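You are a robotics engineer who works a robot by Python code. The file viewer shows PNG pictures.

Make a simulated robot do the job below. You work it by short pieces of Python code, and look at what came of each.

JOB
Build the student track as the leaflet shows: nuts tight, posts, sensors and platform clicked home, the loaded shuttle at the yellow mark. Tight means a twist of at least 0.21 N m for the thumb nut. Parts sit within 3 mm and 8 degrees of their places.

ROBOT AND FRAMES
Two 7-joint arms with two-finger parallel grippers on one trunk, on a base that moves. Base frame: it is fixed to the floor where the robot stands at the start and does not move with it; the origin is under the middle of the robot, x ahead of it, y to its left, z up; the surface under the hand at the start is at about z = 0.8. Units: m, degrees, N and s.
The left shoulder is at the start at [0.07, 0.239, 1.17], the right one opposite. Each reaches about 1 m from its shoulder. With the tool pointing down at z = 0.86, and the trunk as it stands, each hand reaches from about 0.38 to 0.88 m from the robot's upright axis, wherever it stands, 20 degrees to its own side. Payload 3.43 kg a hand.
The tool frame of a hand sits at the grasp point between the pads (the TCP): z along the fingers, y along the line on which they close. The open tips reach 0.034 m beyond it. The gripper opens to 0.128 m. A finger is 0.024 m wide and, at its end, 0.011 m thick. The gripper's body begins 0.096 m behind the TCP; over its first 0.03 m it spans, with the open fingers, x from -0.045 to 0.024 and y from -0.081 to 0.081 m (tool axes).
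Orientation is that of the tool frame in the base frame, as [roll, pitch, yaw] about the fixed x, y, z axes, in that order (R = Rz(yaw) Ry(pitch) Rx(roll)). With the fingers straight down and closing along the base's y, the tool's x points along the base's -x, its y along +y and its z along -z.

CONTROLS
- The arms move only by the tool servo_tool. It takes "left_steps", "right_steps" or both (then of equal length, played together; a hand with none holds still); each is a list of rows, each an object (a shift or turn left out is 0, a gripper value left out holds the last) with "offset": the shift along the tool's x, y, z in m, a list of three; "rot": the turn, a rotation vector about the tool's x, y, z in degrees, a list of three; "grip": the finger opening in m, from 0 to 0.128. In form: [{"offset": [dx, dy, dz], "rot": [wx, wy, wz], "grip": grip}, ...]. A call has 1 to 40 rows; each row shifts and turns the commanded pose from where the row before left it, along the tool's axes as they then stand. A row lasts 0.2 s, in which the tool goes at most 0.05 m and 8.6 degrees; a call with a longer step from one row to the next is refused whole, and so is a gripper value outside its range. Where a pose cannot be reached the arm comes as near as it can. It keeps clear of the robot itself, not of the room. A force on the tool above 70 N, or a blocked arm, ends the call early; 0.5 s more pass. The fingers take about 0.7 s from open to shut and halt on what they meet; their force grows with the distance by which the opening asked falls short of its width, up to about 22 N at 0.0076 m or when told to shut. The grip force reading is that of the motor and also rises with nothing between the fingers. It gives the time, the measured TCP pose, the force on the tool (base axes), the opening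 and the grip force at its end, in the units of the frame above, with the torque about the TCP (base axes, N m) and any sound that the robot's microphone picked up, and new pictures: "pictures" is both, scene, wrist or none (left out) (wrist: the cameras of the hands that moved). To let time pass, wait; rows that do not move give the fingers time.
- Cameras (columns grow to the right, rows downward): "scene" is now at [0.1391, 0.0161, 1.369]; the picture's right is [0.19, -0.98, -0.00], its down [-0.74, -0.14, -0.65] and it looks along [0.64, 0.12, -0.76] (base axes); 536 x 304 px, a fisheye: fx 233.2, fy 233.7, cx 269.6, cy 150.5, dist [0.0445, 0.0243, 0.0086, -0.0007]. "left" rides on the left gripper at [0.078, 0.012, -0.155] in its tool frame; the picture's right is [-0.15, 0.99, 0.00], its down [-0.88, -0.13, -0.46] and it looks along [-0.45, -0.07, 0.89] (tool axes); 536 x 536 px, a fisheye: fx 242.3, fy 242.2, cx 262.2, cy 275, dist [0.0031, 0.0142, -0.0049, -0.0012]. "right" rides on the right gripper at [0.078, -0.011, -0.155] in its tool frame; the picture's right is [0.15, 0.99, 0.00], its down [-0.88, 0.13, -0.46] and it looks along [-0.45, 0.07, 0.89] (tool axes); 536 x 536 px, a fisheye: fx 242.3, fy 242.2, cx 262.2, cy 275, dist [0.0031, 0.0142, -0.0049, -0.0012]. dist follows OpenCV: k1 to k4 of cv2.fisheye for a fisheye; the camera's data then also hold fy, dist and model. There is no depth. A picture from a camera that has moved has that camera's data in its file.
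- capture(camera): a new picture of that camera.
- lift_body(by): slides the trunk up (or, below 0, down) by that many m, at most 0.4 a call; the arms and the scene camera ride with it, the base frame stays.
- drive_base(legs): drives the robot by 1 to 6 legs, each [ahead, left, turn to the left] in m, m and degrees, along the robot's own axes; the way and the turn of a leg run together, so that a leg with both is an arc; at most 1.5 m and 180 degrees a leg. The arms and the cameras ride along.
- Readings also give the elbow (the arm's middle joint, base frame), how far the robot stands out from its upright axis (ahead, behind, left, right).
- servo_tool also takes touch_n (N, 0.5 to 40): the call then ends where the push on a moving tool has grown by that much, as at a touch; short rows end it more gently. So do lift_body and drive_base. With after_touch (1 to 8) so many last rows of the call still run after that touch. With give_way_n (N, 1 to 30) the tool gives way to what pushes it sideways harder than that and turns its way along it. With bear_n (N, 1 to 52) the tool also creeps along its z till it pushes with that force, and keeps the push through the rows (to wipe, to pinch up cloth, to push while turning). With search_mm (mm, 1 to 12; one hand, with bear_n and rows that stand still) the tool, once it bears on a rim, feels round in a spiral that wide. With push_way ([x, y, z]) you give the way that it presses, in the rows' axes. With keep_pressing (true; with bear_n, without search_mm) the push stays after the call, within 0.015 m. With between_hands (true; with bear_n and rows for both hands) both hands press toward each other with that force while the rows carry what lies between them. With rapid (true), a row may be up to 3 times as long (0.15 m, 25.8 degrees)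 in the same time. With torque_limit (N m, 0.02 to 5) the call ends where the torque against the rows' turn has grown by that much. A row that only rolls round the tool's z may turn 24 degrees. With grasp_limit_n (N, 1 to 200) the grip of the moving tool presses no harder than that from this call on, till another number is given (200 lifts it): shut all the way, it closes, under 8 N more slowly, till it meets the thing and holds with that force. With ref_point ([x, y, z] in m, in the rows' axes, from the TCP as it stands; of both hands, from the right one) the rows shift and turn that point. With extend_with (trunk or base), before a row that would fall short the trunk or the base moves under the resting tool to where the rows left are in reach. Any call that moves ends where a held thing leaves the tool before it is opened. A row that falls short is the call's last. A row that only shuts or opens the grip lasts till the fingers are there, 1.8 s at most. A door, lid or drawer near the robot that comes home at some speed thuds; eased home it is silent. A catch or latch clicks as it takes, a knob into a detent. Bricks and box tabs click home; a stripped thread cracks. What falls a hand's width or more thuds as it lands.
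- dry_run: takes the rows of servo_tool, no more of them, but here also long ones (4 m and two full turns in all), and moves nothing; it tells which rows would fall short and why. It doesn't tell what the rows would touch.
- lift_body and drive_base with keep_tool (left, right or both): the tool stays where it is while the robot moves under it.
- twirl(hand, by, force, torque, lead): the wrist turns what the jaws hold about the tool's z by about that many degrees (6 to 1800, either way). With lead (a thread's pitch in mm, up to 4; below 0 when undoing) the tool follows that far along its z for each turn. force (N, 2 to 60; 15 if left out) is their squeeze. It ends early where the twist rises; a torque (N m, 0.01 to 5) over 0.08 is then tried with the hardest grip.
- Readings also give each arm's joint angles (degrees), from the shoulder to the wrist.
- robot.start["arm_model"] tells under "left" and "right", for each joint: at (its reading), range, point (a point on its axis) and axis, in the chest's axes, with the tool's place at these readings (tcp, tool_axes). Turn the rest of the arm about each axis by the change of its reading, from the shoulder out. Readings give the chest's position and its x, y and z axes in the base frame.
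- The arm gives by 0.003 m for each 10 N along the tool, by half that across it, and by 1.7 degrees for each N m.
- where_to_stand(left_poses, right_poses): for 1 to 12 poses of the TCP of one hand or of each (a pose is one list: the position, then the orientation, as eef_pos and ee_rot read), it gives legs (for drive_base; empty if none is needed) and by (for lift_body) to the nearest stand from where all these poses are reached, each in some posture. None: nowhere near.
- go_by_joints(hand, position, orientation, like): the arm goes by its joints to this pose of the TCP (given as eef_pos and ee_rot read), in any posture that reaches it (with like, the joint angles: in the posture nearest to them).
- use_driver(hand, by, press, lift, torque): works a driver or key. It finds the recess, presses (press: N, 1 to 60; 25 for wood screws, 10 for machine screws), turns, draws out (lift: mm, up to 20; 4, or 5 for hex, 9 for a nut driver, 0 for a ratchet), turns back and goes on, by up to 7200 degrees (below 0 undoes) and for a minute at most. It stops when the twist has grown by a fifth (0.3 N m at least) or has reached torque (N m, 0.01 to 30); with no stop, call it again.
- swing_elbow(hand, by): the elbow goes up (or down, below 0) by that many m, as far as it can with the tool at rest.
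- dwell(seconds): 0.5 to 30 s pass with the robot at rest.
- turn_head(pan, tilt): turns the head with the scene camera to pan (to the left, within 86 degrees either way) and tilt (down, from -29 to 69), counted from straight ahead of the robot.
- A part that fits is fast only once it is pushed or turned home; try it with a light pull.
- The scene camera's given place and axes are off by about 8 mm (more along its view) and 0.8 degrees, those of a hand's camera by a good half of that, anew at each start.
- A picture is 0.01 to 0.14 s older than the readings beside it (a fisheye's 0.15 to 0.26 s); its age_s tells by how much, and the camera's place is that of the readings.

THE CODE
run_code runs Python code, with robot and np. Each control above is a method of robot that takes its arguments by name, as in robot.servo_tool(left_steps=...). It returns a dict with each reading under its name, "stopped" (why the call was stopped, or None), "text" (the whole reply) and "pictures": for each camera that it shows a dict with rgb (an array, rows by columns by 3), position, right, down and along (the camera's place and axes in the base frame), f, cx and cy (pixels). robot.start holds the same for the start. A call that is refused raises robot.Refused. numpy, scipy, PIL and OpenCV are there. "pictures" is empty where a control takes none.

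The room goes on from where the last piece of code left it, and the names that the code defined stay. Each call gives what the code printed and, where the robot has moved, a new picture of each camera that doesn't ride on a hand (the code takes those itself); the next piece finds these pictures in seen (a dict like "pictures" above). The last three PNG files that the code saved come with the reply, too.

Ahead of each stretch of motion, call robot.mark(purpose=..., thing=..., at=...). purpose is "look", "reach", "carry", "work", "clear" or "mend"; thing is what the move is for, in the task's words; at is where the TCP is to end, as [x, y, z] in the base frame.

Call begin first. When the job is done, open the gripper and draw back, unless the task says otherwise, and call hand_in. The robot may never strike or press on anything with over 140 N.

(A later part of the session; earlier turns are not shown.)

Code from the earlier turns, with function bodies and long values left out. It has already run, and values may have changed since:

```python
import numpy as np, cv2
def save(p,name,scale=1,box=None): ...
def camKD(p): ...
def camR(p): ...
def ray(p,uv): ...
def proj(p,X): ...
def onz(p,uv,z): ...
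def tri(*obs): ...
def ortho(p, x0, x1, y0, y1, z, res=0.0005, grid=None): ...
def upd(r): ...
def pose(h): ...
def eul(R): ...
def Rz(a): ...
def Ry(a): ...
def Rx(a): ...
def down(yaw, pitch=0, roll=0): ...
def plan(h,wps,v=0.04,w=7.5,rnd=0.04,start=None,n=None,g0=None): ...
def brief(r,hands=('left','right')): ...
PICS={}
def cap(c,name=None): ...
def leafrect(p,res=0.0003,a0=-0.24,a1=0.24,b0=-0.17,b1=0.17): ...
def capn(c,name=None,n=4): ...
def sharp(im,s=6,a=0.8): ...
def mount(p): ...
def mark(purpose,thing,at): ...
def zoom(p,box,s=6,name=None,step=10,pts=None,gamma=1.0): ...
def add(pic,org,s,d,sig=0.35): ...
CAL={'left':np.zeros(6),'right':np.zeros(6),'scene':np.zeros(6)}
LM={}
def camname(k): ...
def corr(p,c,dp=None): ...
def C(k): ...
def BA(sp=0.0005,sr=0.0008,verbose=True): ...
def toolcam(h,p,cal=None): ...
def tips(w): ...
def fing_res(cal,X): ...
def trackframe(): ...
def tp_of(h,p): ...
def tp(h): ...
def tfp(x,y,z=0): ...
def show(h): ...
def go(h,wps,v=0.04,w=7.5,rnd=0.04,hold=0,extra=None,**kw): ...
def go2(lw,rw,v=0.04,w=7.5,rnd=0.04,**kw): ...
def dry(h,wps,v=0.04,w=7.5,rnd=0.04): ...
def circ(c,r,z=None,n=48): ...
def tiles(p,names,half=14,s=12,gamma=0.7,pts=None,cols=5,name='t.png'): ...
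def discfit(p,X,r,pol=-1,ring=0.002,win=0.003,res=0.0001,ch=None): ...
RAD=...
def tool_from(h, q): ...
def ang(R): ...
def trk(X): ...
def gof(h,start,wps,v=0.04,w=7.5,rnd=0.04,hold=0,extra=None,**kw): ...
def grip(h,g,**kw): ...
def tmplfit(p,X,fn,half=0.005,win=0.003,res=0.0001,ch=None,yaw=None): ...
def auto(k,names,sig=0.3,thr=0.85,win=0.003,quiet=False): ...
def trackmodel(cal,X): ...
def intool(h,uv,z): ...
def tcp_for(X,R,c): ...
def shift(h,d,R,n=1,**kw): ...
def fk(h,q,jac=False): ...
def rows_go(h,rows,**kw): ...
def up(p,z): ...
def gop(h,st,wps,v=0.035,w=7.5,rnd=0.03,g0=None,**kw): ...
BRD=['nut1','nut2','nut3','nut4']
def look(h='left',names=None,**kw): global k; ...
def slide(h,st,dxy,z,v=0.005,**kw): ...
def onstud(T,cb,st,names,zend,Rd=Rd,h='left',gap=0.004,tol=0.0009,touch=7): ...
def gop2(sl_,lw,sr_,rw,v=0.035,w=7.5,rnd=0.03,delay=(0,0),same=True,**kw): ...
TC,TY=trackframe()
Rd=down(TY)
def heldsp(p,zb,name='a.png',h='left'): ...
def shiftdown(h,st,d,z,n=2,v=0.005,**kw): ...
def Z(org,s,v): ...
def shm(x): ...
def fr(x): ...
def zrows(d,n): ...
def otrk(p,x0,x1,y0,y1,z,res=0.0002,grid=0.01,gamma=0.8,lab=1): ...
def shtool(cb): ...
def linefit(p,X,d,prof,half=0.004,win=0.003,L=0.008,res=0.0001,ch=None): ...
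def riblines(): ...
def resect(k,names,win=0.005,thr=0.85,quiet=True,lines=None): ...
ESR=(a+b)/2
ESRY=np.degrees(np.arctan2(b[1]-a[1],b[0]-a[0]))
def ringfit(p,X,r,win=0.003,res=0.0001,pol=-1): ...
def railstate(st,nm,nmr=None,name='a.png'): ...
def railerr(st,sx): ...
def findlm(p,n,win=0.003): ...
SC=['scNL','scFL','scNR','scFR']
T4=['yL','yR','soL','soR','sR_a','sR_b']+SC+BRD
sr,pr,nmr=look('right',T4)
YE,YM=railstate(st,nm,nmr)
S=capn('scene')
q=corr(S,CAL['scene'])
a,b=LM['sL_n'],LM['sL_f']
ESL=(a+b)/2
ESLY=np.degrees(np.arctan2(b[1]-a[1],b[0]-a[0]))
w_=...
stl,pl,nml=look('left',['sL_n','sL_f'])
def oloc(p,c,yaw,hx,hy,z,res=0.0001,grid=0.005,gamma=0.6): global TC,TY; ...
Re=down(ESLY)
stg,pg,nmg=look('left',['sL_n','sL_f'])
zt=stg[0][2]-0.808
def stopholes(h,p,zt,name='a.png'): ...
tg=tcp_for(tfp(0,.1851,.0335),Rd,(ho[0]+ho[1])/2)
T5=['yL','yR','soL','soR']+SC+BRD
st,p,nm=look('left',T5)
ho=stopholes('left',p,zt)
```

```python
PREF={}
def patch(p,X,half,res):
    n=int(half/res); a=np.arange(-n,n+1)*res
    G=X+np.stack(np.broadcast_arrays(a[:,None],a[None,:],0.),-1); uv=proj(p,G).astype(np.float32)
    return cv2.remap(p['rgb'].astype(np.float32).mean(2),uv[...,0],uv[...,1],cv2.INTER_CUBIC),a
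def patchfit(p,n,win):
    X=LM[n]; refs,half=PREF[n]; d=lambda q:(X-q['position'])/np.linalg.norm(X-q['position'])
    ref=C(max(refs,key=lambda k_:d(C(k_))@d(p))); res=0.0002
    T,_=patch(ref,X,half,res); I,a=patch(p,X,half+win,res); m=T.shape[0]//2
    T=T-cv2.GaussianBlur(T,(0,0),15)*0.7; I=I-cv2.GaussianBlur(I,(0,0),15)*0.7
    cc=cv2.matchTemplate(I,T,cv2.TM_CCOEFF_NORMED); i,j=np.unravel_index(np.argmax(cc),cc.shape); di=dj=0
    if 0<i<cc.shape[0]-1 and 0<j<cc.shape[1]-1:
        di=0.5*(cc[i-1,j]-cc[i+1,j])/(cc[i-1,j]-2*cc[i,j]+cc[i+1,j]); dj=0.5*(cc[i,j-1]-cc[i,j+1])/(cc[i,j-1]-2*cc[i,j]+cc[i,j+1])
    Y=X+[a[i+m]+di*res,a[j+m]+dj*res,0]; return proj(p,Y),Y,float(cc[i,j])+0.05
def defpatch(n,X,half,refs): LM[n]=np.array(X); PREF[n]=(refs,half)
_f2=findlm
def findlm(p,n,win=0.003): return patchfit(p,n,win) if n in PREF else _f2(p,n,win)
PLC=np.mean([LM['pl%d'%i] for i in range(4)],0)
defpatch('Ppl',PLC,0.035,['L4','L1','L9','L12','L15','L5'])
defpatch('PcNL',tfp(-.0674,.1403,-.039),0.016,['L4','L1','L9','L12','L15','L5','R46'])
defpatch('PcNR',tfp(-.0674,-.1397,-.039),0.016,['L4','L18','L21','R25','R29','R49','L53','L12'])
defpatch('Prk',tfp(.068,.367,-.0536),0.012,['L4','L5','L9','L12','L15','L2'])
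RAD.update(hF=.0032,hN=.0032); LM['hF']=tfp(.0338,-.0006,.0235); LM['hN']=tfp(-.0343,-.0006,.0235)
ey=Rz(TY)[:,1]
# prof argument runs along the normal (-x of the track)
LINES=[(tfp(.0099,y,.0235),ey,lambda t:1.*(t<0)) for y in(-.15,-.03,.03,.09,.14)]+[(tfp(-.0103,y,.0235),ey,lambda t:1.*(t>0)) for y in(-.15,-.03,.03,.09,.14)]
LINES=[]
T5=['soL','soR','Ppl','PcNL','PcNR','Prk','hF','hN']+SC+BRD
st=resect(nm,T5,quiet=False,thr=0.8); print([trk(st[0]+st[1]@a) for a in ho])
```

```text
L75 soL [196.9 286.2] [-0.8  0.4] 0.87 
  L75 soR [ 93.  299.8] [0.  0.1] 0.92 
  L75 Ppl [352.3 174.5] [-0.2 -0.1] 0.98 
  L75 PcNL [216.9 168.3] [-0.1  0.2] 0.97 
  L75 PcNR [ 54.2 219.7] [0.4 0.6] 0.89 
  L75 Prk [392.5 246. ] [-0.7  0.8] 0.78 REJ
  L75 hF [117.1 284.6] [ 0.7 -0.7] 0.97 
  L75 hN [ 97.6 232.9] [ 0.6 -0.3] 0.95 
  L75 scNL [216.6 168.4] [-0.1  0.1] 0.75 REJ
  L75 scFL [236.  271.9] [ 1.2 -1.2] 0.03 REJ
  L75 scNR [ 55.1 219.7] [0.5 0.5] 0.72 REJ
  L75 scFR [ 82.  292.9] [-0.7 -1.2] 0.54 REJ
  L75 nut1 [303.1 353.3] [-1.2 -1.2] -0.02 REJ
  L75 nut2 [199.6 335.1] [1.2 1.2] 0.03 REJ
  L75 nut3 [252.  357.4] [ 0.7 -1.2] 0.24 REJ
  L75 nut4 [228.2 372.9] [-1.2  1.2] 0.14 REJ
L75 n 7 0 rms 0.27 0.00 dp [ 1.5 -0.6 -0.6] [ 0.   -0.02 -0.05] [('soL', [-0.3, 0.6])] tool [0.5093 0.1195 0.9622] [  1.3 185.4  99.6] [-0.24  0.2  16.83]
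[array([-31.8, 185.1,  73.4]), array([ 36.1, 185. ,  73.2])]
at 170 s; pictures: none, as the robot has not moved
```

```python
def stoperr(st,ho,y):
    a,b=[trk(st[0]+st[1]@c) for c in ho]; m=(a+b)/2; print('holes',a,b); return Rz(TY)@np.array([-m[0],y-m[1],0])/1e3,m[2]
def place_stop(h,st,ho,y,names):
    e,z=stoperr(st,ho,y)
    gop(h,st,[(st[0]+np.r_[e[:2]*0.6,-0.005],None),(st[0]+np.r_[e[:2]*0.6,(61.5-z)/1e3],None)],v=0.004,rnd=0.002)
    st,p,nm=look(h,names,thr=0.8); e,z=stoperr(st,ho,y)
    if np.linalg.norm(e)>0.0016:
        shift(h,np.r_[e[:2]*0.85,-0.001],st[1],n=2); st,p,nm=look(h,names,thr=0.8); e,z=stoperr(st,ho,y)
    if np.linalg.norm(e)<0.0016:
        shiftdown(h,st,e*0.9,st[0][2]+(30.5-z)/1e3,n=1,v=0.004,touch_n=5)
        st,p,nm=look(h,names,thr=0.8); e,z=stoperr(st,ho,y)
    zoom(p,(200,170,330,320),7,'a.png',gamma=0.7); return st,p,nm,e,z
st,p,nm,e,z=place_stop('left',st,ho,185.1,T5)
```

```text
holes [-31.8 185.1  73.4] [ 36.1 185.   73.2]
t 171.4 stopped: None {"left joints allow a turn about the tool's z of": [90.0, -250.0]}
  left [0.5052, 0.1187, 0.9507] [-179.8, -0.3, -163.2] F [-0.8, 0.0, -1.7] T [0.01, 0.0, -0.04] g 0.0314 22.4 q [90.9, 34.4, -88.8, 119.8, -88.6, 90.8, -77.7]
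L76 n 6 0 rms 0.21 0.00 dp [-0.8  0.7 -0.5] [ 0.01  0.01 -0.04] [] tool [0.5065 0.1206 0.9507] [ -1.1 187.3  88.1] [-0.2   0.09 16.8 ]
holes [-34.1 187.   61.8] [ 33.8 186.9  61.7]
t 172.1 stopped: None {"left joints allow a turn about the tool's z of": [90.0, -250.0]}
  left [0.5059, 0.1173, 0.9507] [-179.8, -0.3, -163.2] F [0.5, 1.1, -0.4] T [0.02, -0.02, 0.01] g 0.0314 22.7 q [90.8, 34.1, -88.8, 119.7, -88.7, 90.8, -77.6]
L77 n 8 0 rms 0.22 0.00 dp [-0.7  0.4  0.7] [-0.03 -0.   -0.03] [] tool [0.507  0.1187 0.9499] [ -1.1 185.3  87.3] [-0.14  0.15 16.75]
holes [-34.2 185.1  61.1] [ 33.7 184.9  61. ]
t 174.9 stopped: stopped in row 11 (left hand): the force on the tool changed by as much as was asked; the commanded pose now lies on the row's line, as far along as the tool got {"left joints allow a turn about the tool's z of": [90.0, -250.0], 'stopped in row 11 (left hand)': "the force on the tool changed by as much as was asked; the commanded pose now lies on the row's line, as far along as the tool got"}
  left [0.5057, 0.1185, 0.9245] [-179.8, -0.2, -163.2] F [-0.1, 0.2, 0.5] T [0.02, -0.05, -0.01] g 0.0314 22.1 q [88.4, 34.2, -90.0, 119.7, -91.8, 89.6, -77.7]
L78 n 7 0 rms 0.29 0.00 dp [ 0.9 -0.6 -0.7] [-0.02 -0.   -0.01] [('scFL', [-0.2, -0.9])] tool [0.5075 0.1187 0.9239] [ -0.7 185.2  61.4] [-0.21  0.08 16.72]
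holes [-33.7 184.9  35.1] [ 34.2 184.7  35. ]
at 175 s; pictures: scene, a.png
```

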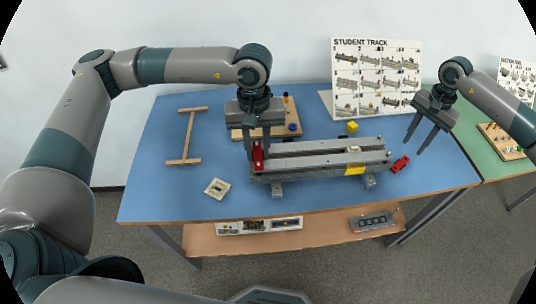

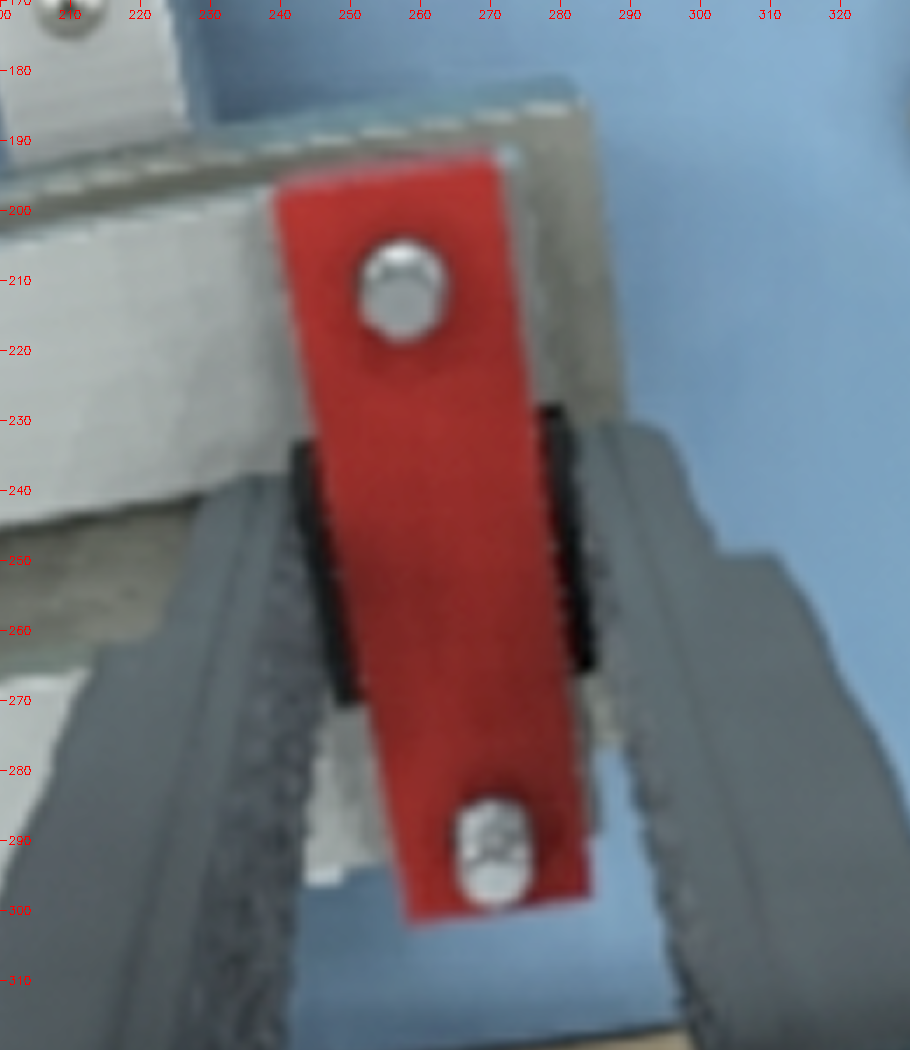

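```python
pegs=[]
for uv23,uv22,uv1 in[((221.6,168.7),None,(283.8,285)),((180.4,177.6),(358.5,292),(246.2,289.8)),((142.8,188.4),None,None),((110.2,198.8),(251.2,279.6),None)]:
    o=[(C('L23'),np.array(uv23))]+([(C('R22'),np.array(uv22))] if uv22 else [])+([(C('L1'),np.array(uv1))] if uv1 else [])
    X=tri(*o)[0] if len(o)>1 else None; print(trk(X) if X is not None else None,trk(onz(o[0][0],o[0][1],0.826))); pegs.append(onz(o[0][0],o[0][1],0.826))
print([trk(LM[n]) for n in BRD])
mark('clear','end stop',up(st[0],0.97))
grip('left',0.042)
sr,pr,nmr=look('right',['sR_a','sR_b','PcNR'])
N1=LM['nut1']; Rn1=down(TY+30); Rr_=down(ESRY)
lw=[(up(st[0],0.985),None,0.042),(up(N1,0.965),Rn1,0.042),(up(N1,0.885),Rn1,0.042)]
rw=[(up(sr[0]+(ESR-sr[0])*0.8,0.87),Rr_,0.044),(up(sr[0]+(ESR-sr[0])*0.8,0.850),Rr_,0.044)]
mark('reach','end stop',up(ESR,0.834))
gop2(st,lw,sr,rw)
sr,pr,nmr=look('right',['sR_a','sR_b','PcNR']); print((ESR-sr[0])*1e3); save(pr,'r.png',2)
```

```text
[251.1 233.2 -39.1] [251.  233.7 -36.6]
[250.8 175.7 -40.3] [250.4 177.7 -36.6]
None [250.8 119.9 -36.6]
[250.9  59.3 -39.1] [250.4  61.6 -36.6]
[array([233.9, 219.3, -33.3]), array([167.1,  57.1, -33.6]), array([227.5, 134. , -33.1]), array([265. ,  81. , -33.3])]
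t 175.5 stopped: None {'left_mean force': [-0.1, -0.33, 0.19], 'right_mean force': [-0.14, 0.39, 0.46], "left joints allow a turn about the tool's z of": [90.0, -250.0]}
  left [0.5057, 0.1186, 0.9253] [-179.8, -0.2, -163.2] F [0.9, 0.1, 0.7] T [-0.04, 0.0, -0.02] g 0.042 0.0 q [88.4, 34.2, -90.0, 119.7, -91.8, 89.6, -77.7]
R79 n 3 0 rms 0.10 0.00 dp [0.9 1.  0.2] [ 0.01 -0.01  0.02] [] tool [ 0.6301 -0.3371  0.9264] [ -13.9 -286.6   63.8] [  0.08   0.06 -45.78]
t 179.1 stopped: None {"left joints allow a turn about the tool's z of": [80.0, -260.0], "right joints allow a turn about the tool's z of": [260.0, -80.0]}
  left [0.7206, 0.218, 0.8851] [179.8, -0.1, -133.3] F [-0.5, 0.0, 0.5] T [0.03, 0.02, 0.0] g 0.042 0.1 q [85.6, 30.7, -90.1, 74.9, -93.0, 86.6, -89.1]
  right [0.6294, -0.3349, 0.851] [179.9, 0.0, 134.2] F [-0.5, -0.2, -0.7] T [-0.03, 0.02, -0.01] g 0.0445 0.0 q [77.2, 50.3, -83.8, 95.4, -98.7, 86.8, -89.4]
R80 n 3 0 rms 0.07 0.00 dp [ 1.  -0.3 -1.4] [-0.   -0.    0.01] [] tool [ 0.6293 -0.3345  0.8496] [ -13.9 -284.   -13. ] [  0.16   0.02 -45.69]
[  0.7471   0.4167 -42.0387]
at 179 s; pictures: scene, r.png
```

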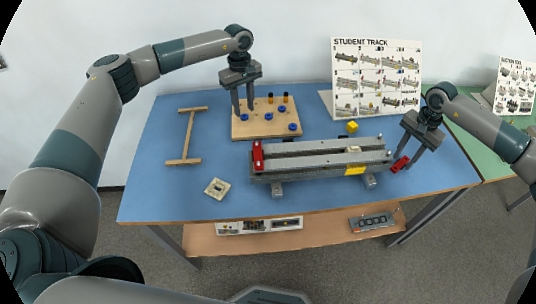

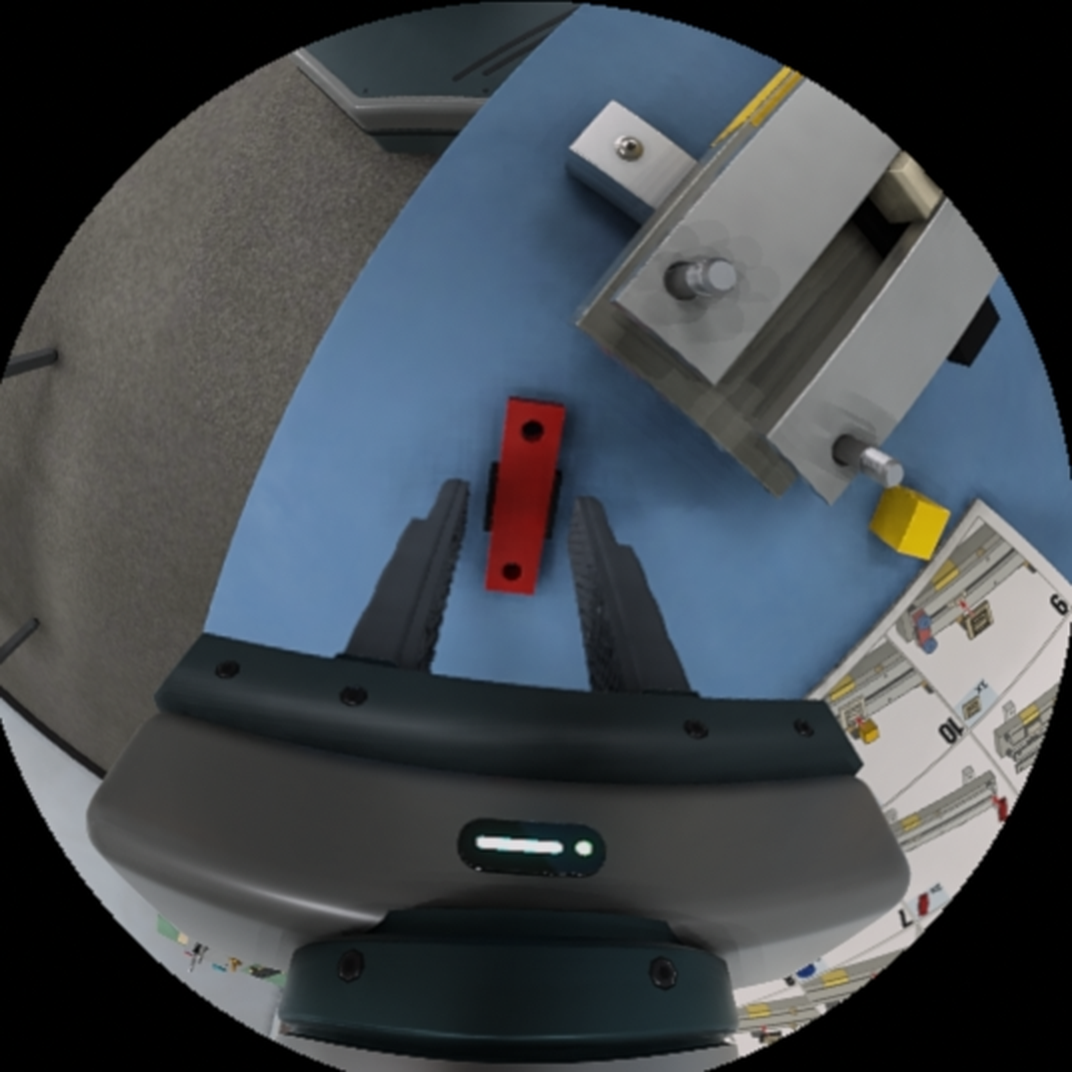

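```python
gop('right',sr,[(up(sr[0]+(ESR-sr[0])*0.7,0.8330),Rr_)],v=0.008)
stg,pg,nmg=look('right',['sR_a','sR_b','PcNR'])
grip('right',0.0)
zt=stg[0][2]-0.8078; print(zt)
ho=stopholes('right',capn('right'),zt)
tg=tcp_for(tfp(0,-.1851,.0335),Rd,(ho[0]+ho[1])/2)
mark('carry','end stop',tg)
gop('right',stg,[(up(stg[0],0.985),down(ESRY+10)),(up(tg,0.992),Rd),(up(tg,0.962),Rd)],v=0.03,rnd=0.03)
sr,pr,nmr=look('right',T5,thr=0.8); save(pr,'r.png',2); ho=stopholes('right',pr,zt); print(stoperr(sr,ho,-185.1))
```

```text
t 180.5 stopped: None {"right joints allow a turn about the tool's z of": [260.0, -80.0]}
  right [0.6306, -0.3338, 0.8336] [-179.8, 0.2, 134.7] F [-0.3, 0.6, 0.6] T [0.08, -0.01, -0.01] g 0.0445 0.2 q [75.9, 49.7, -84.3, 94.5, -99.8, 85.5, -90.0]
R81 n 3 0 rms 0.19 0.00 dp [-0.   1.9 -2.1] [ 0.01 -0.    0.04] [] tool [ 0.6307 -0.3322  0.8334] [ -12.  -282.1  -29.2] [ -0.05  -0.1  -45.19]
t 181.8 stopped: None {'left_mean force': [0.07, 0.18, -0.18], 'right_mean force': [-0.09, 0.06, 0.43], "right joints allow a turn about the tool's z of": [260.0, -80.0]}
  right [0.6305, -0.3343, 0.8336] [-179.8, 0.2, 134.7] F [-0.1, 0.4, 0.3] T [-0.02, -0.03, 0.05] g 0.0312 21.7 q [75.9, 49.8, -84.3, 94.4, -99.7, 85.5, -90.1]
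0.025591166579640112
holes in tool [array([0.0331, 0.0002, 0.0256]), array([-0.0351, -0.0001,  0.0256])] 0.06820065982085512
t 185.3 stopped: None {"right joints allow a turn about the tool's z of": [310.0, -30.0]}
  right [0.6122, -0.2381, 0.9648] [-180.0, 0.1, -163.6] F [-0.4, -0.2, -0.7] T [0.01, 0.01, -0.03] g 0.0312 21.4 q [87.7, 43.0, -82.3, 102.2, -90.7, 96.2, -137.5]
R82 n 6 0 rms 0.16 0.00 dp [ 0.5  1.1 -0.1] [ 0.02  0.02 -0.02] [] tool [ 0.6124 -0.2379  0.9644] [  -2.4 -186.5  101.8] [-0.15 -0.06 16.51]
holes in tool [array([0.0333, 0.0005, 0.0256]), array([-0.0346, -0.0001,  0.0256])] 0.06790265090554272
holes [ -35.6 -186.    76.2] [  32.3 -186.8   76.3]
(array([0.0012, 0.0017, 0.    ]), np.float64(76.25))
at 185 s; pictures: scene, r.png, a.png
```

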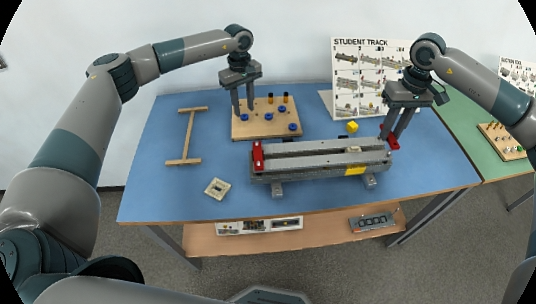

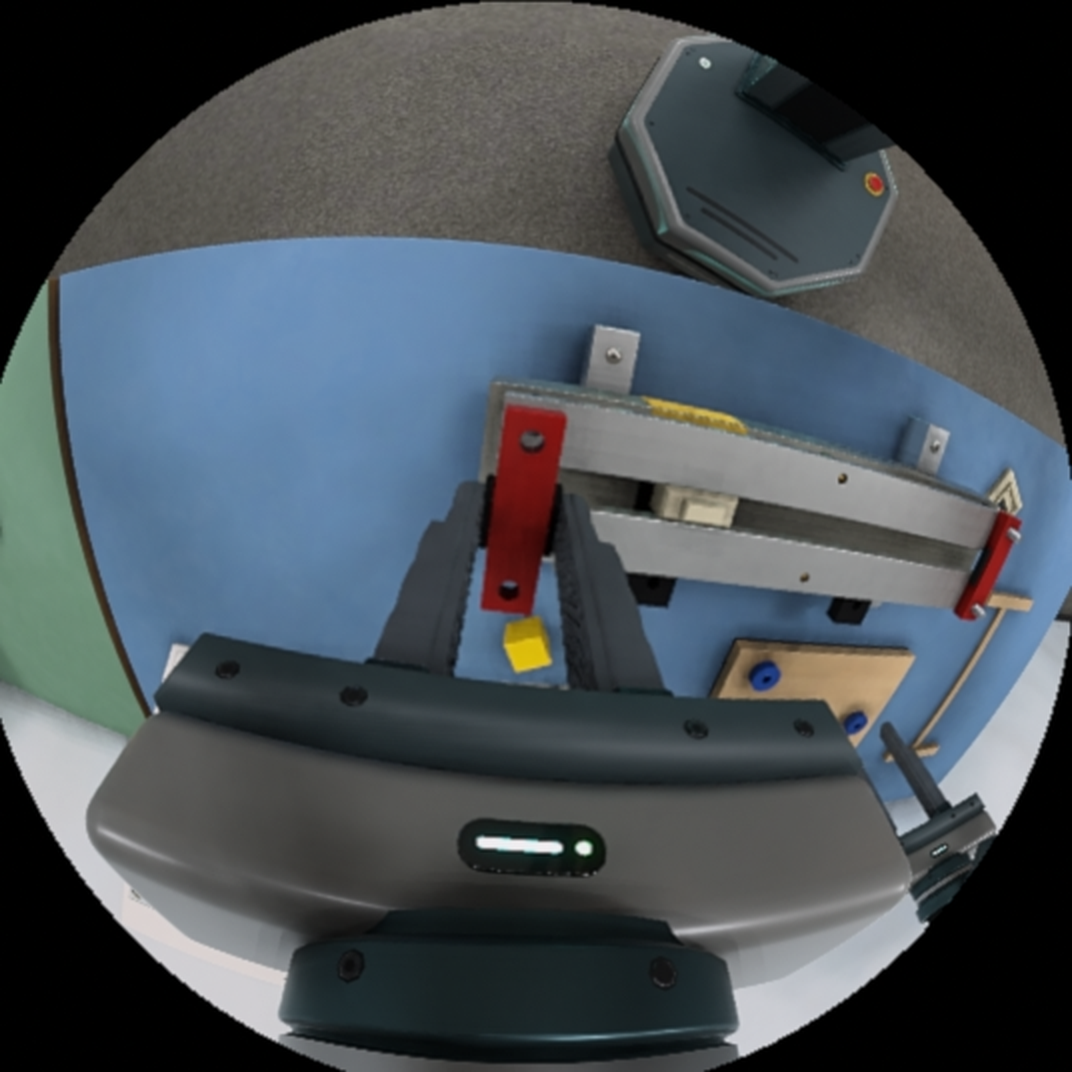

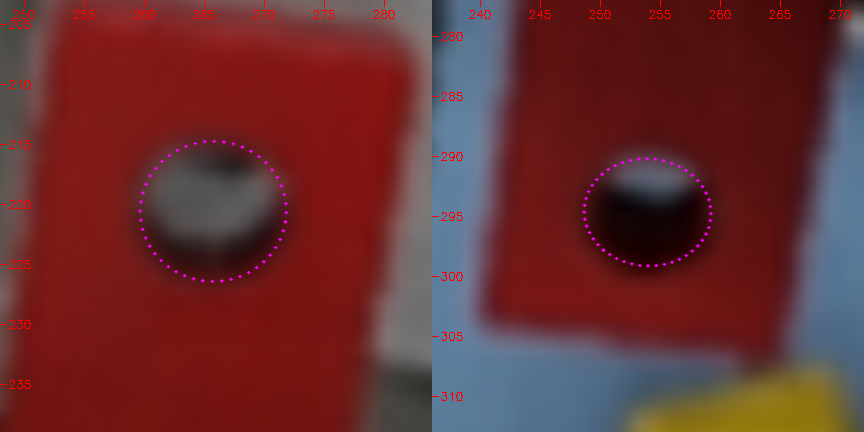

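```python
sr,pr,nmr,e,z=place_stop('right',sr,ho,-185.1,T5)
```

```text
holes [ -35.6 -186.    76.2] [  32.3 -186.8   76.3]
t 186.8 stopped: None {"right joints allow a turn about the tool's z of": [310.0, -30.0]}
  right [0.6132, -0.2369, 0.9491] [-180.0, 0.2, -163.6] F [0.8, 0.6, -0.5] T [0.01, 0.04, 0.03] g 0.0312 21.7 q [86.5, 42.9, -82.8, 102.0, -91.9, 95.1, -137.5]
R83 n 5 0 rms 0.13 0.00 dp [ 0.2  1.5 -0.3] [ 0.03 -0.01  0.02] [] tool [ 0.6135 -0.2371  0.9492] [  -1.1 -186.1   86.6] [-0.08 -0.09 16.41]
holes [ -34.3 -185.5   60.9] [  33.6 -186.4   61. ]
t 189.3 stopped: stopped in row 10 (right hand): the force on the tool changed by as much as was asked; the commanded pose now lies on the row's line, as far along as the tool got {"right joints allow a turn about the tool's z of": [310.0, -30.0], 'stopped in row 10 (right hand)': "the force on the tool changed by as much as was asked; the commanded pose now lies on the row's line, as far along as the tool got"}
  right [0.6147, -0.2357, 0.9252] [-180.0, 0.1, -163.6] F [-1.2, 0.3, 0.7] T [0.02, 0.0, 0.02] g 0.0312 21.7 q [84.4, 42.7, -83.5, 101.8, -93.8, 93.3, -137.7]
R84 n 5 0 rms 0.17 0.00 dp [ 0.3  0.5 -1.9] [ 0.   -0.   -0.04] [] tool [ 0.6145 -0.2359  0.9239] [   0.2 -185.3   61.4] [-0.14  0.04 16.49]
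holes [ -33.2 -184.7   35.8] [  34.7 -185.5   35.8]
at 189 s; pictures: scene, a.png
```

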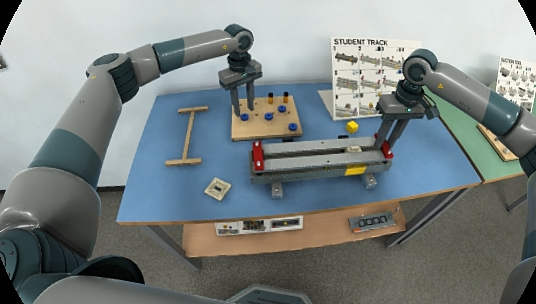

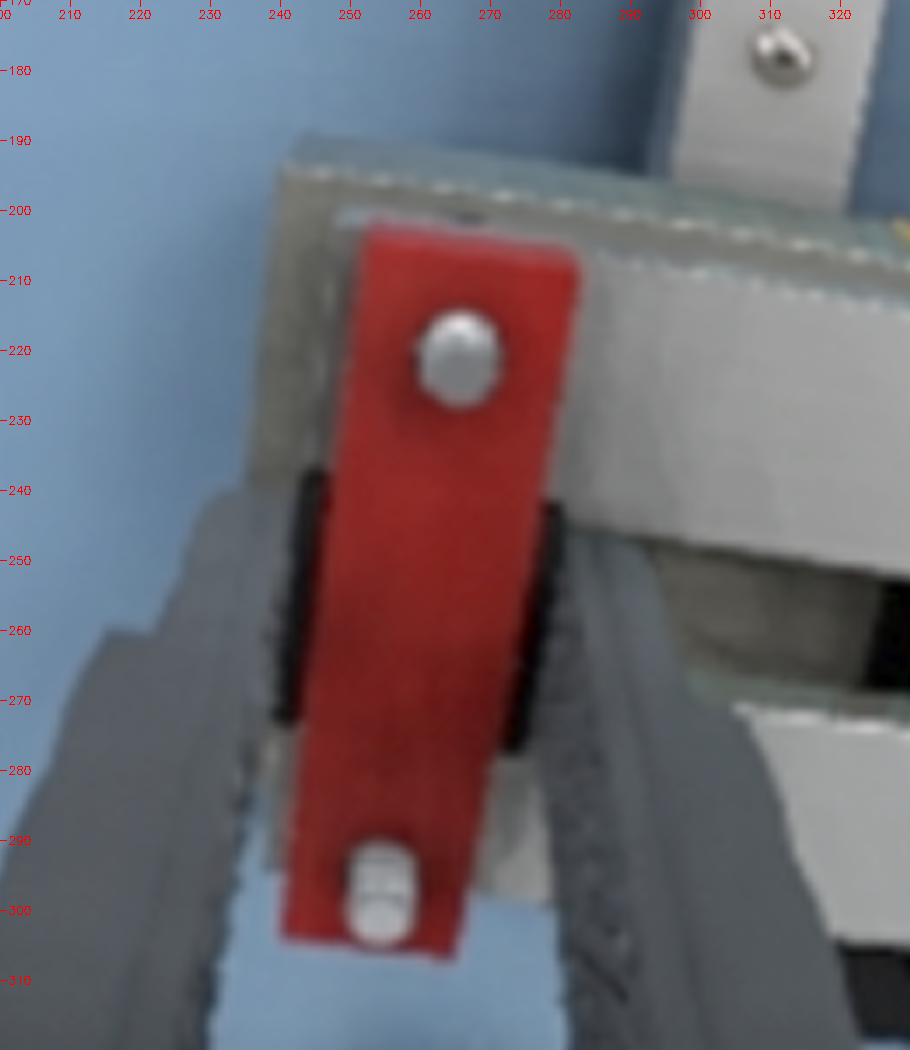

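```python
mark('clear','end stop',up(tfp(.115,-.125),0.985))
grip('right',0.042)
gop('right',sr,[(up(sr[0],0.985),None,0.042),(up(tfp(.115,-.125),0.985),Rd,0.042)],rnd=0.025)
defpatch('PbNL',LM['bNL'],0.012,['L2','L3','L10','L1','L23','L31'])
stl,pl,nml=look('left',T5+['PbNL'],thr=0.8); save(pl,'l.png',2)
zoom(pl,(225,205,305,285),12,'a.png',gamma=0.8,pts=proj(C(nml),np.r_[circ(N1,.014),circ(N1,.014,.8138),circ(N1,.004)]))
zoom(PICS['L44'],(90,270,150,320),16,'b.png',gamma=0.8,pts=proj(C('L44'),np.r_[circ(N1,.014),circ(N1,.014,.8138),circ(N1,.004)]))
```

```text
t 189.9 stopped: None {'left_mean force': [-0.07, -0.23, -0.03], 'right_mean force': [-0.19, 0.51, 0.38], "right joints allow a turn about the tool's z of": [310.0, -30.0]}
  right [0.6139, -0.2354, 0.9246] [179.9, 0.0, -163.6] F [-0.2, -0.5, -0.5] T [0.0, -0.01, 0.0] g 0.0423 0.0 q [84.4, 42.7, -83.5, 101.7, -93.8, 93.3, -137.7]
t 192.3 stopped: None {"right joints allow a turn about the tool's z of": [320.0, -20.0]}
  right [0.7075, -0.1449, 0.9867] [-180.0, 0.0, -163.6] F [0.3, 0.7, -1.0] T [0.01, -0.03, 0.01] g 0.0423 0.1 q [90.3, 24.9, -82.0, 77.4, -91.8, 97.8, -144.0]
L85 n 7 0 rms 0.40 0.00 dp [ 0.5 -2.7 -0.6] [0.01 0.01 0.02] [('scFL', [-0.1, 1.4])] tool [0.7225 0.2178 0.8842] [233.8 218.5  21.6] [ 0.1   0.19 46.56]
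at 192 s; pictures: scene, l.png, a.png, b.png
```

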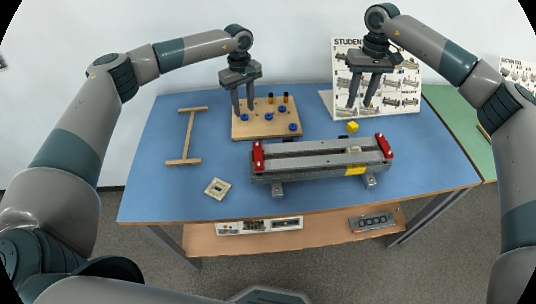

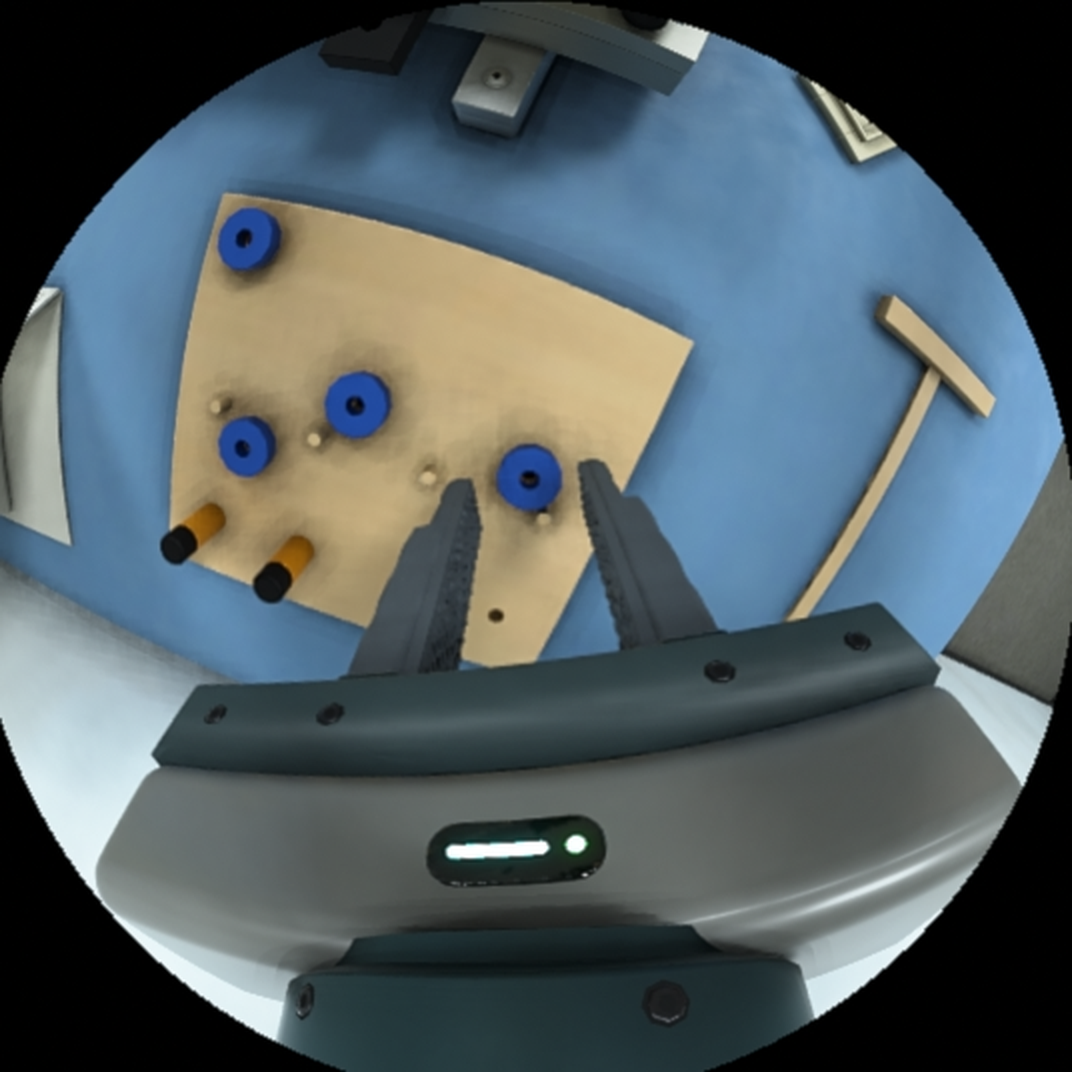

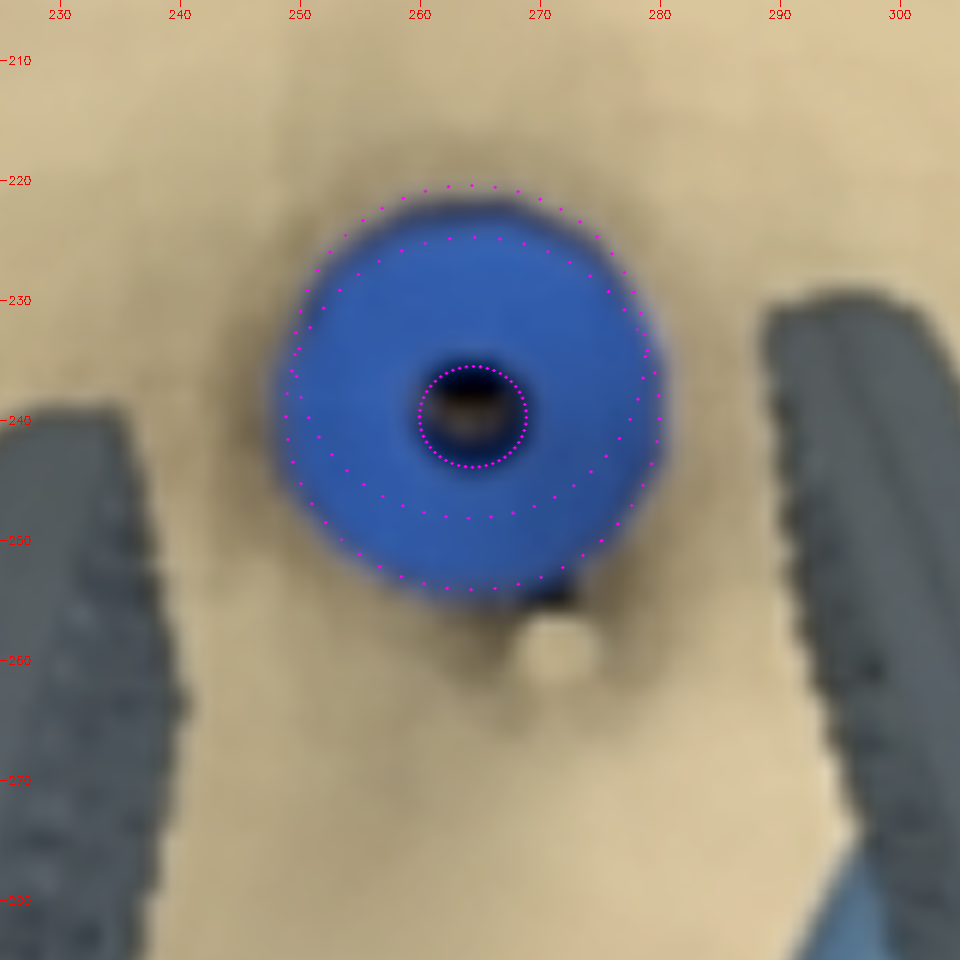

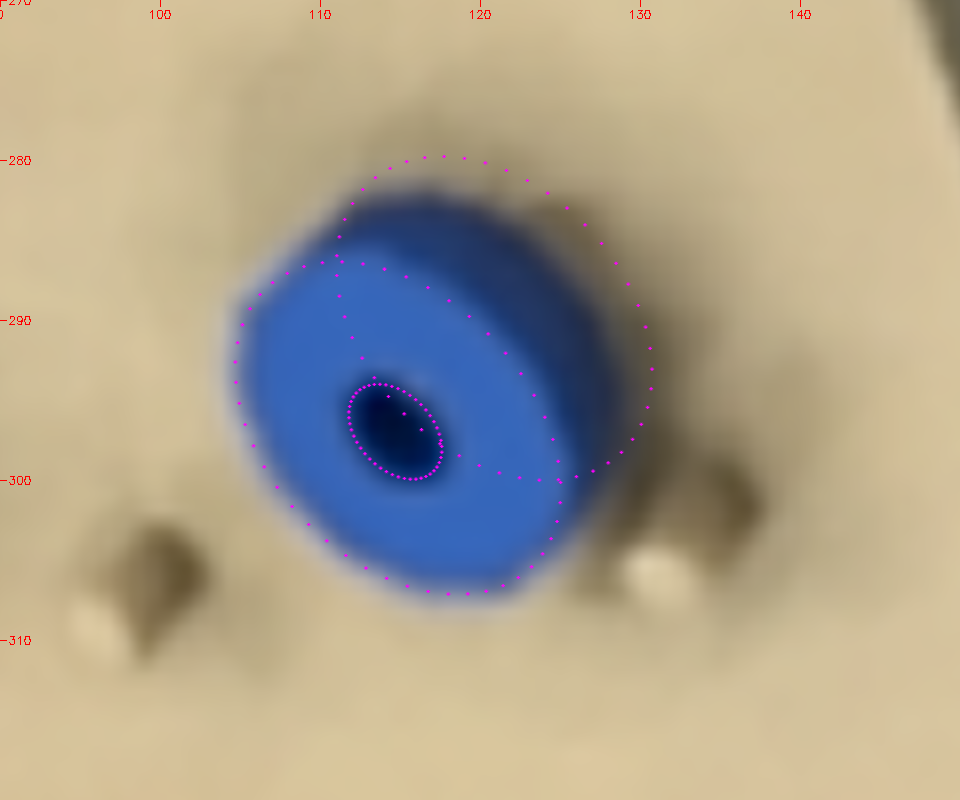

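```python
AX=np.array([-0.001,0,0])
def nutpos(q,X):
    uv,Y,_=ringfit(q,X,.0044,win=0.003); return Y
def heldnut(h,p,zt,name='a.png'):
    q=toolcam(h,p); q['rgb']=p['rgb']
    uv,Y,_=ringfit(q,np.array([-0.001,0,zt]),.0044,win=0.004)
    zoom(p,(232,222,294,288),12,name,gamma=0.7,step=5,pts=proj(q,np.r_[circ(Y,.0044),circ(Y,.0148),circ(Y,.0148,zt+.0085)])); print('nut in tool',Y); return Y
def picknut(h,st,N,R,names):
    tg=tcp_for(N,R,AX); e=tg-st[0]
    gop(h,st,[(up(st[0]+e*0.7,min(st[0][2]-0.004,0.866)),R),(up(st[0]+e*0.7,0.8515),R)],v=0.010,rnd=0.004)
    stg,pg,nmg=look(h,names,thr=0.8); print('nut in tool before',stg[1].T@(N-stg[0]))
    grip(h,0.0); return stg,stg[0][2]-0.8292
NB=['soL','PbNL','Prk','Ppl']+BRD
stg,zt=picknut('left',stl,N1,Rn1,NB)
cn=heldnut('left',capn('left'),zt)
Rt=down(TY+45); T=tfp(.034,.1851,.048); tg=tcp_for(T,Rt,cn+[0,0,.0155])
mark('carry','thumb nut',tg)
gop('left',stg,[(up(stg[0],0.90),None),(up(tfp(.11,.20),0.99),Rt),(up(tg,0.995),Rt),(up(tg,0.966),Rt)],v=0.03,rnd=0.025)
T6=['soL','soR','Ppl','PcNL','PcNR','Prk','hF','hN','nut2']
st,p,nm=look('left',T6,thr=0.8); save(p,'l.png',2); cn=heldnut('left',p,zt); print(trk(st[0]+st[1]@(cn+[0,0,.0155])))
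```

```text
t 194.6 stopped: None {"left joints allow a turn about the tool's z of": [80.0, -260.0]}
  left [0.7196, 0.2176, 0.8529] [179.9, -0.1, -133.3] F [-0.2, 0.6, -0.4] T [0.01, -0.03, 0.0] g 0.042 0.1 q [83.6, 30.4, -91.7, 74.3, -94.0, 83.6, -89.2]
L86 n 5 0 rms 0.20 0.00 dp [ 0.5 -2.2 -0.7] [ 0.    0.   -0.02] [] tool [0.7215 0.2176 0.8515] [232.7 218.5 -11.1] [-0.    0.14 46.58]
nut in tool before [-0.0014  0.0001  0.0222]
t 195.3 stopped: None {'left_mean force': [-0.14, 0.19, 0.71], 'right_mean force': [0.1, -0.21, -0.27], "left joints allow a turn about the tool's z of": [80.0, -260.0]}
  left [0.7203, 0.2162, 0.8509] [179.9, -0.1, -133.3] F [-0.7, 0.2, 0.3] T [0.02, -0.01, -0.03] g 0.0272 21.4 q [83.6, 30.4, -91.7, 74.3, -94.0, 83.6, -89.1]
nut in tool [-0.0023 -0.0001  0.0223]
t 198.2 stopped: None {"left joints allow a turn about the tool's z of": [130.0, -210.0]}
  left [0.5378, 0.1271, 0.9674] [-180.0, 0.0, -118.4] F [-0.1, 0.6, 0.6] T [-0.01, 0.0, 0.01] g 0.0272 22.0 q [92.5, 34.1, -88.1, 114.2, -87.1, 92.0, -38.1]
L87 n 6 0 rms 0.18 0.00 dp [ 1.2 -0.4  0.1] [0.   0.01 0.01] [] tool [0.5396 0.1266 0.9673] [ 32.3 183.5 104.7] [ 0.    0.12 61.62]
nut in tool [-0.002   0.      0.0223]
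[ 33.7 184.9  66.9]
at 198 s; pictures: scene, l.png, a.png
```

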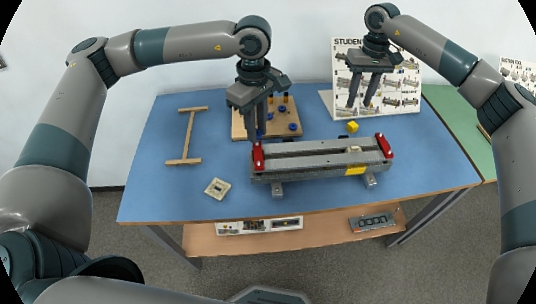

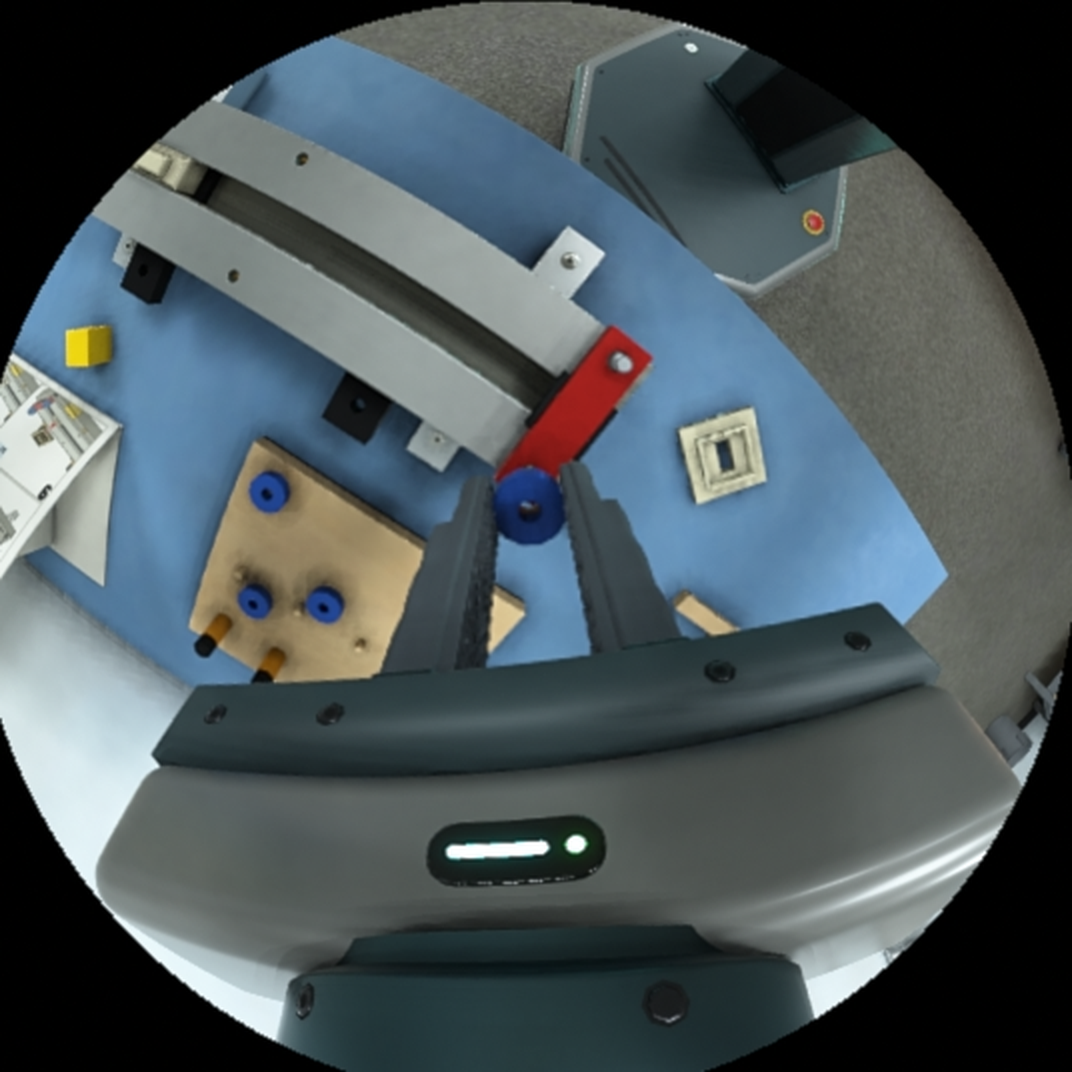

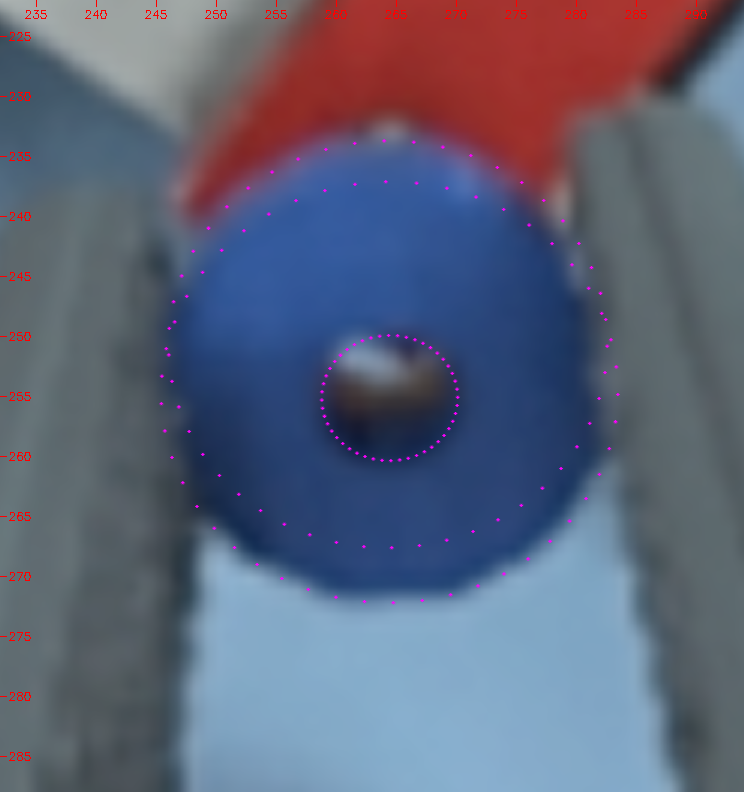

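```python
def setnut(h,st,cb,T,names):
    e=T-(st[0]+st[1]@cb)
    gop(h,st,[(st[0]+np.r_[e[:2]*0.55,-0.005],None),(st[0]+np.r_[e[:2]*0.55,e[2]+0.0035],None)],v=0.004,rnd=0.002)
    st,p,nm=look(h,names,thr=0.8); e=T-(st[0]+st[1]@cb); print('err',e*1e3)
    if np.hypot(*e[:2])>0.0014:
        shift(h,np.r_[e[:2]*0.85,-0.0007],st[1],n=2); st,p,nm=look(h,names,thr=0.8); e=T-(st[0]+st[1]@cb); print('err',e*1e3)
    if np.hypot(*e[:2])<=0.0014:
        shiftdown(h,st,e*0.9,st[0][2]+e[2]-0.012,n=1,v=0.002,touch_n=3)
        st,p,nm=look(h,names,thr=0.8); print('nut bottom',trk(st[0]+st[1]@cb))
    return st,p,nm
cb=np.array([-0.0018,0,zt+.0155])
st,p,nm=setnut('left',st,cb,T,T6); heldnut('left',p,zt)
```

```text
t 199.7 stopped: None {"left joints allow a turn about the tool's z of": [130.0, -210.0]}
  left [0.5399, 0.1266, 0.9502] [-180.0, 0.0, -118.4] F [0.8, 0.2, 0.0] T [0.01, -0.02, -0.01] g 0.0272 22.1 q [91.0, 34.0, -88.9, 114.0, -88.8, 91.2, -38.3]
L88 n 7 0 rms 0.17 0.00 dp [ 0.7 -2.   0.7] [-0.03 -0.   -0.05] [] tool [0.5406 0.1264 0.9508] [ 33.3 183.   88.2] [ 0.12 -0.01 61.68]
err [-0.7141  0.5394 -2.4765]
t 202.0 stopped: stopped in row 9 (left hand): the force on the tool changed by as much as was asked; the commanded pose now lies on the row's line, as far along as the tool got {"left joints allow a turn about the tool's z of": [130.0, -210.0], 'stopped in row 9 (left hand)': "the force on the tool changed by as much as was asked; the commanded pose now lies on the row's line, as far along as the tool got"}
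  left [0.5376, 0.1281, 0.9419] [-180.0, 0.0, -118.4] F [-0.9, -1.3, 0.5] T [-0.01, 0.02, 0.0] g 0.0272 22.3 q [90.2, 34.2, -89.2, 114.3, -89.8, 90.7, -38.1]
L89 n 6 0 rms 0.24 0.00 dp [ 0.3  0.1 -0.4] [ 0.    0.   -0.08] [] tool [0.5392 0.1268 0.9407] [ 32.1 183.9  78.1] [ 0.09  0.03 61.77]
nut bottom [ 33.3 185.2  40.4]
nut in tool [-0.0021  0.0001  0.0223]
at 202 s; pictures: scene, a.png
```

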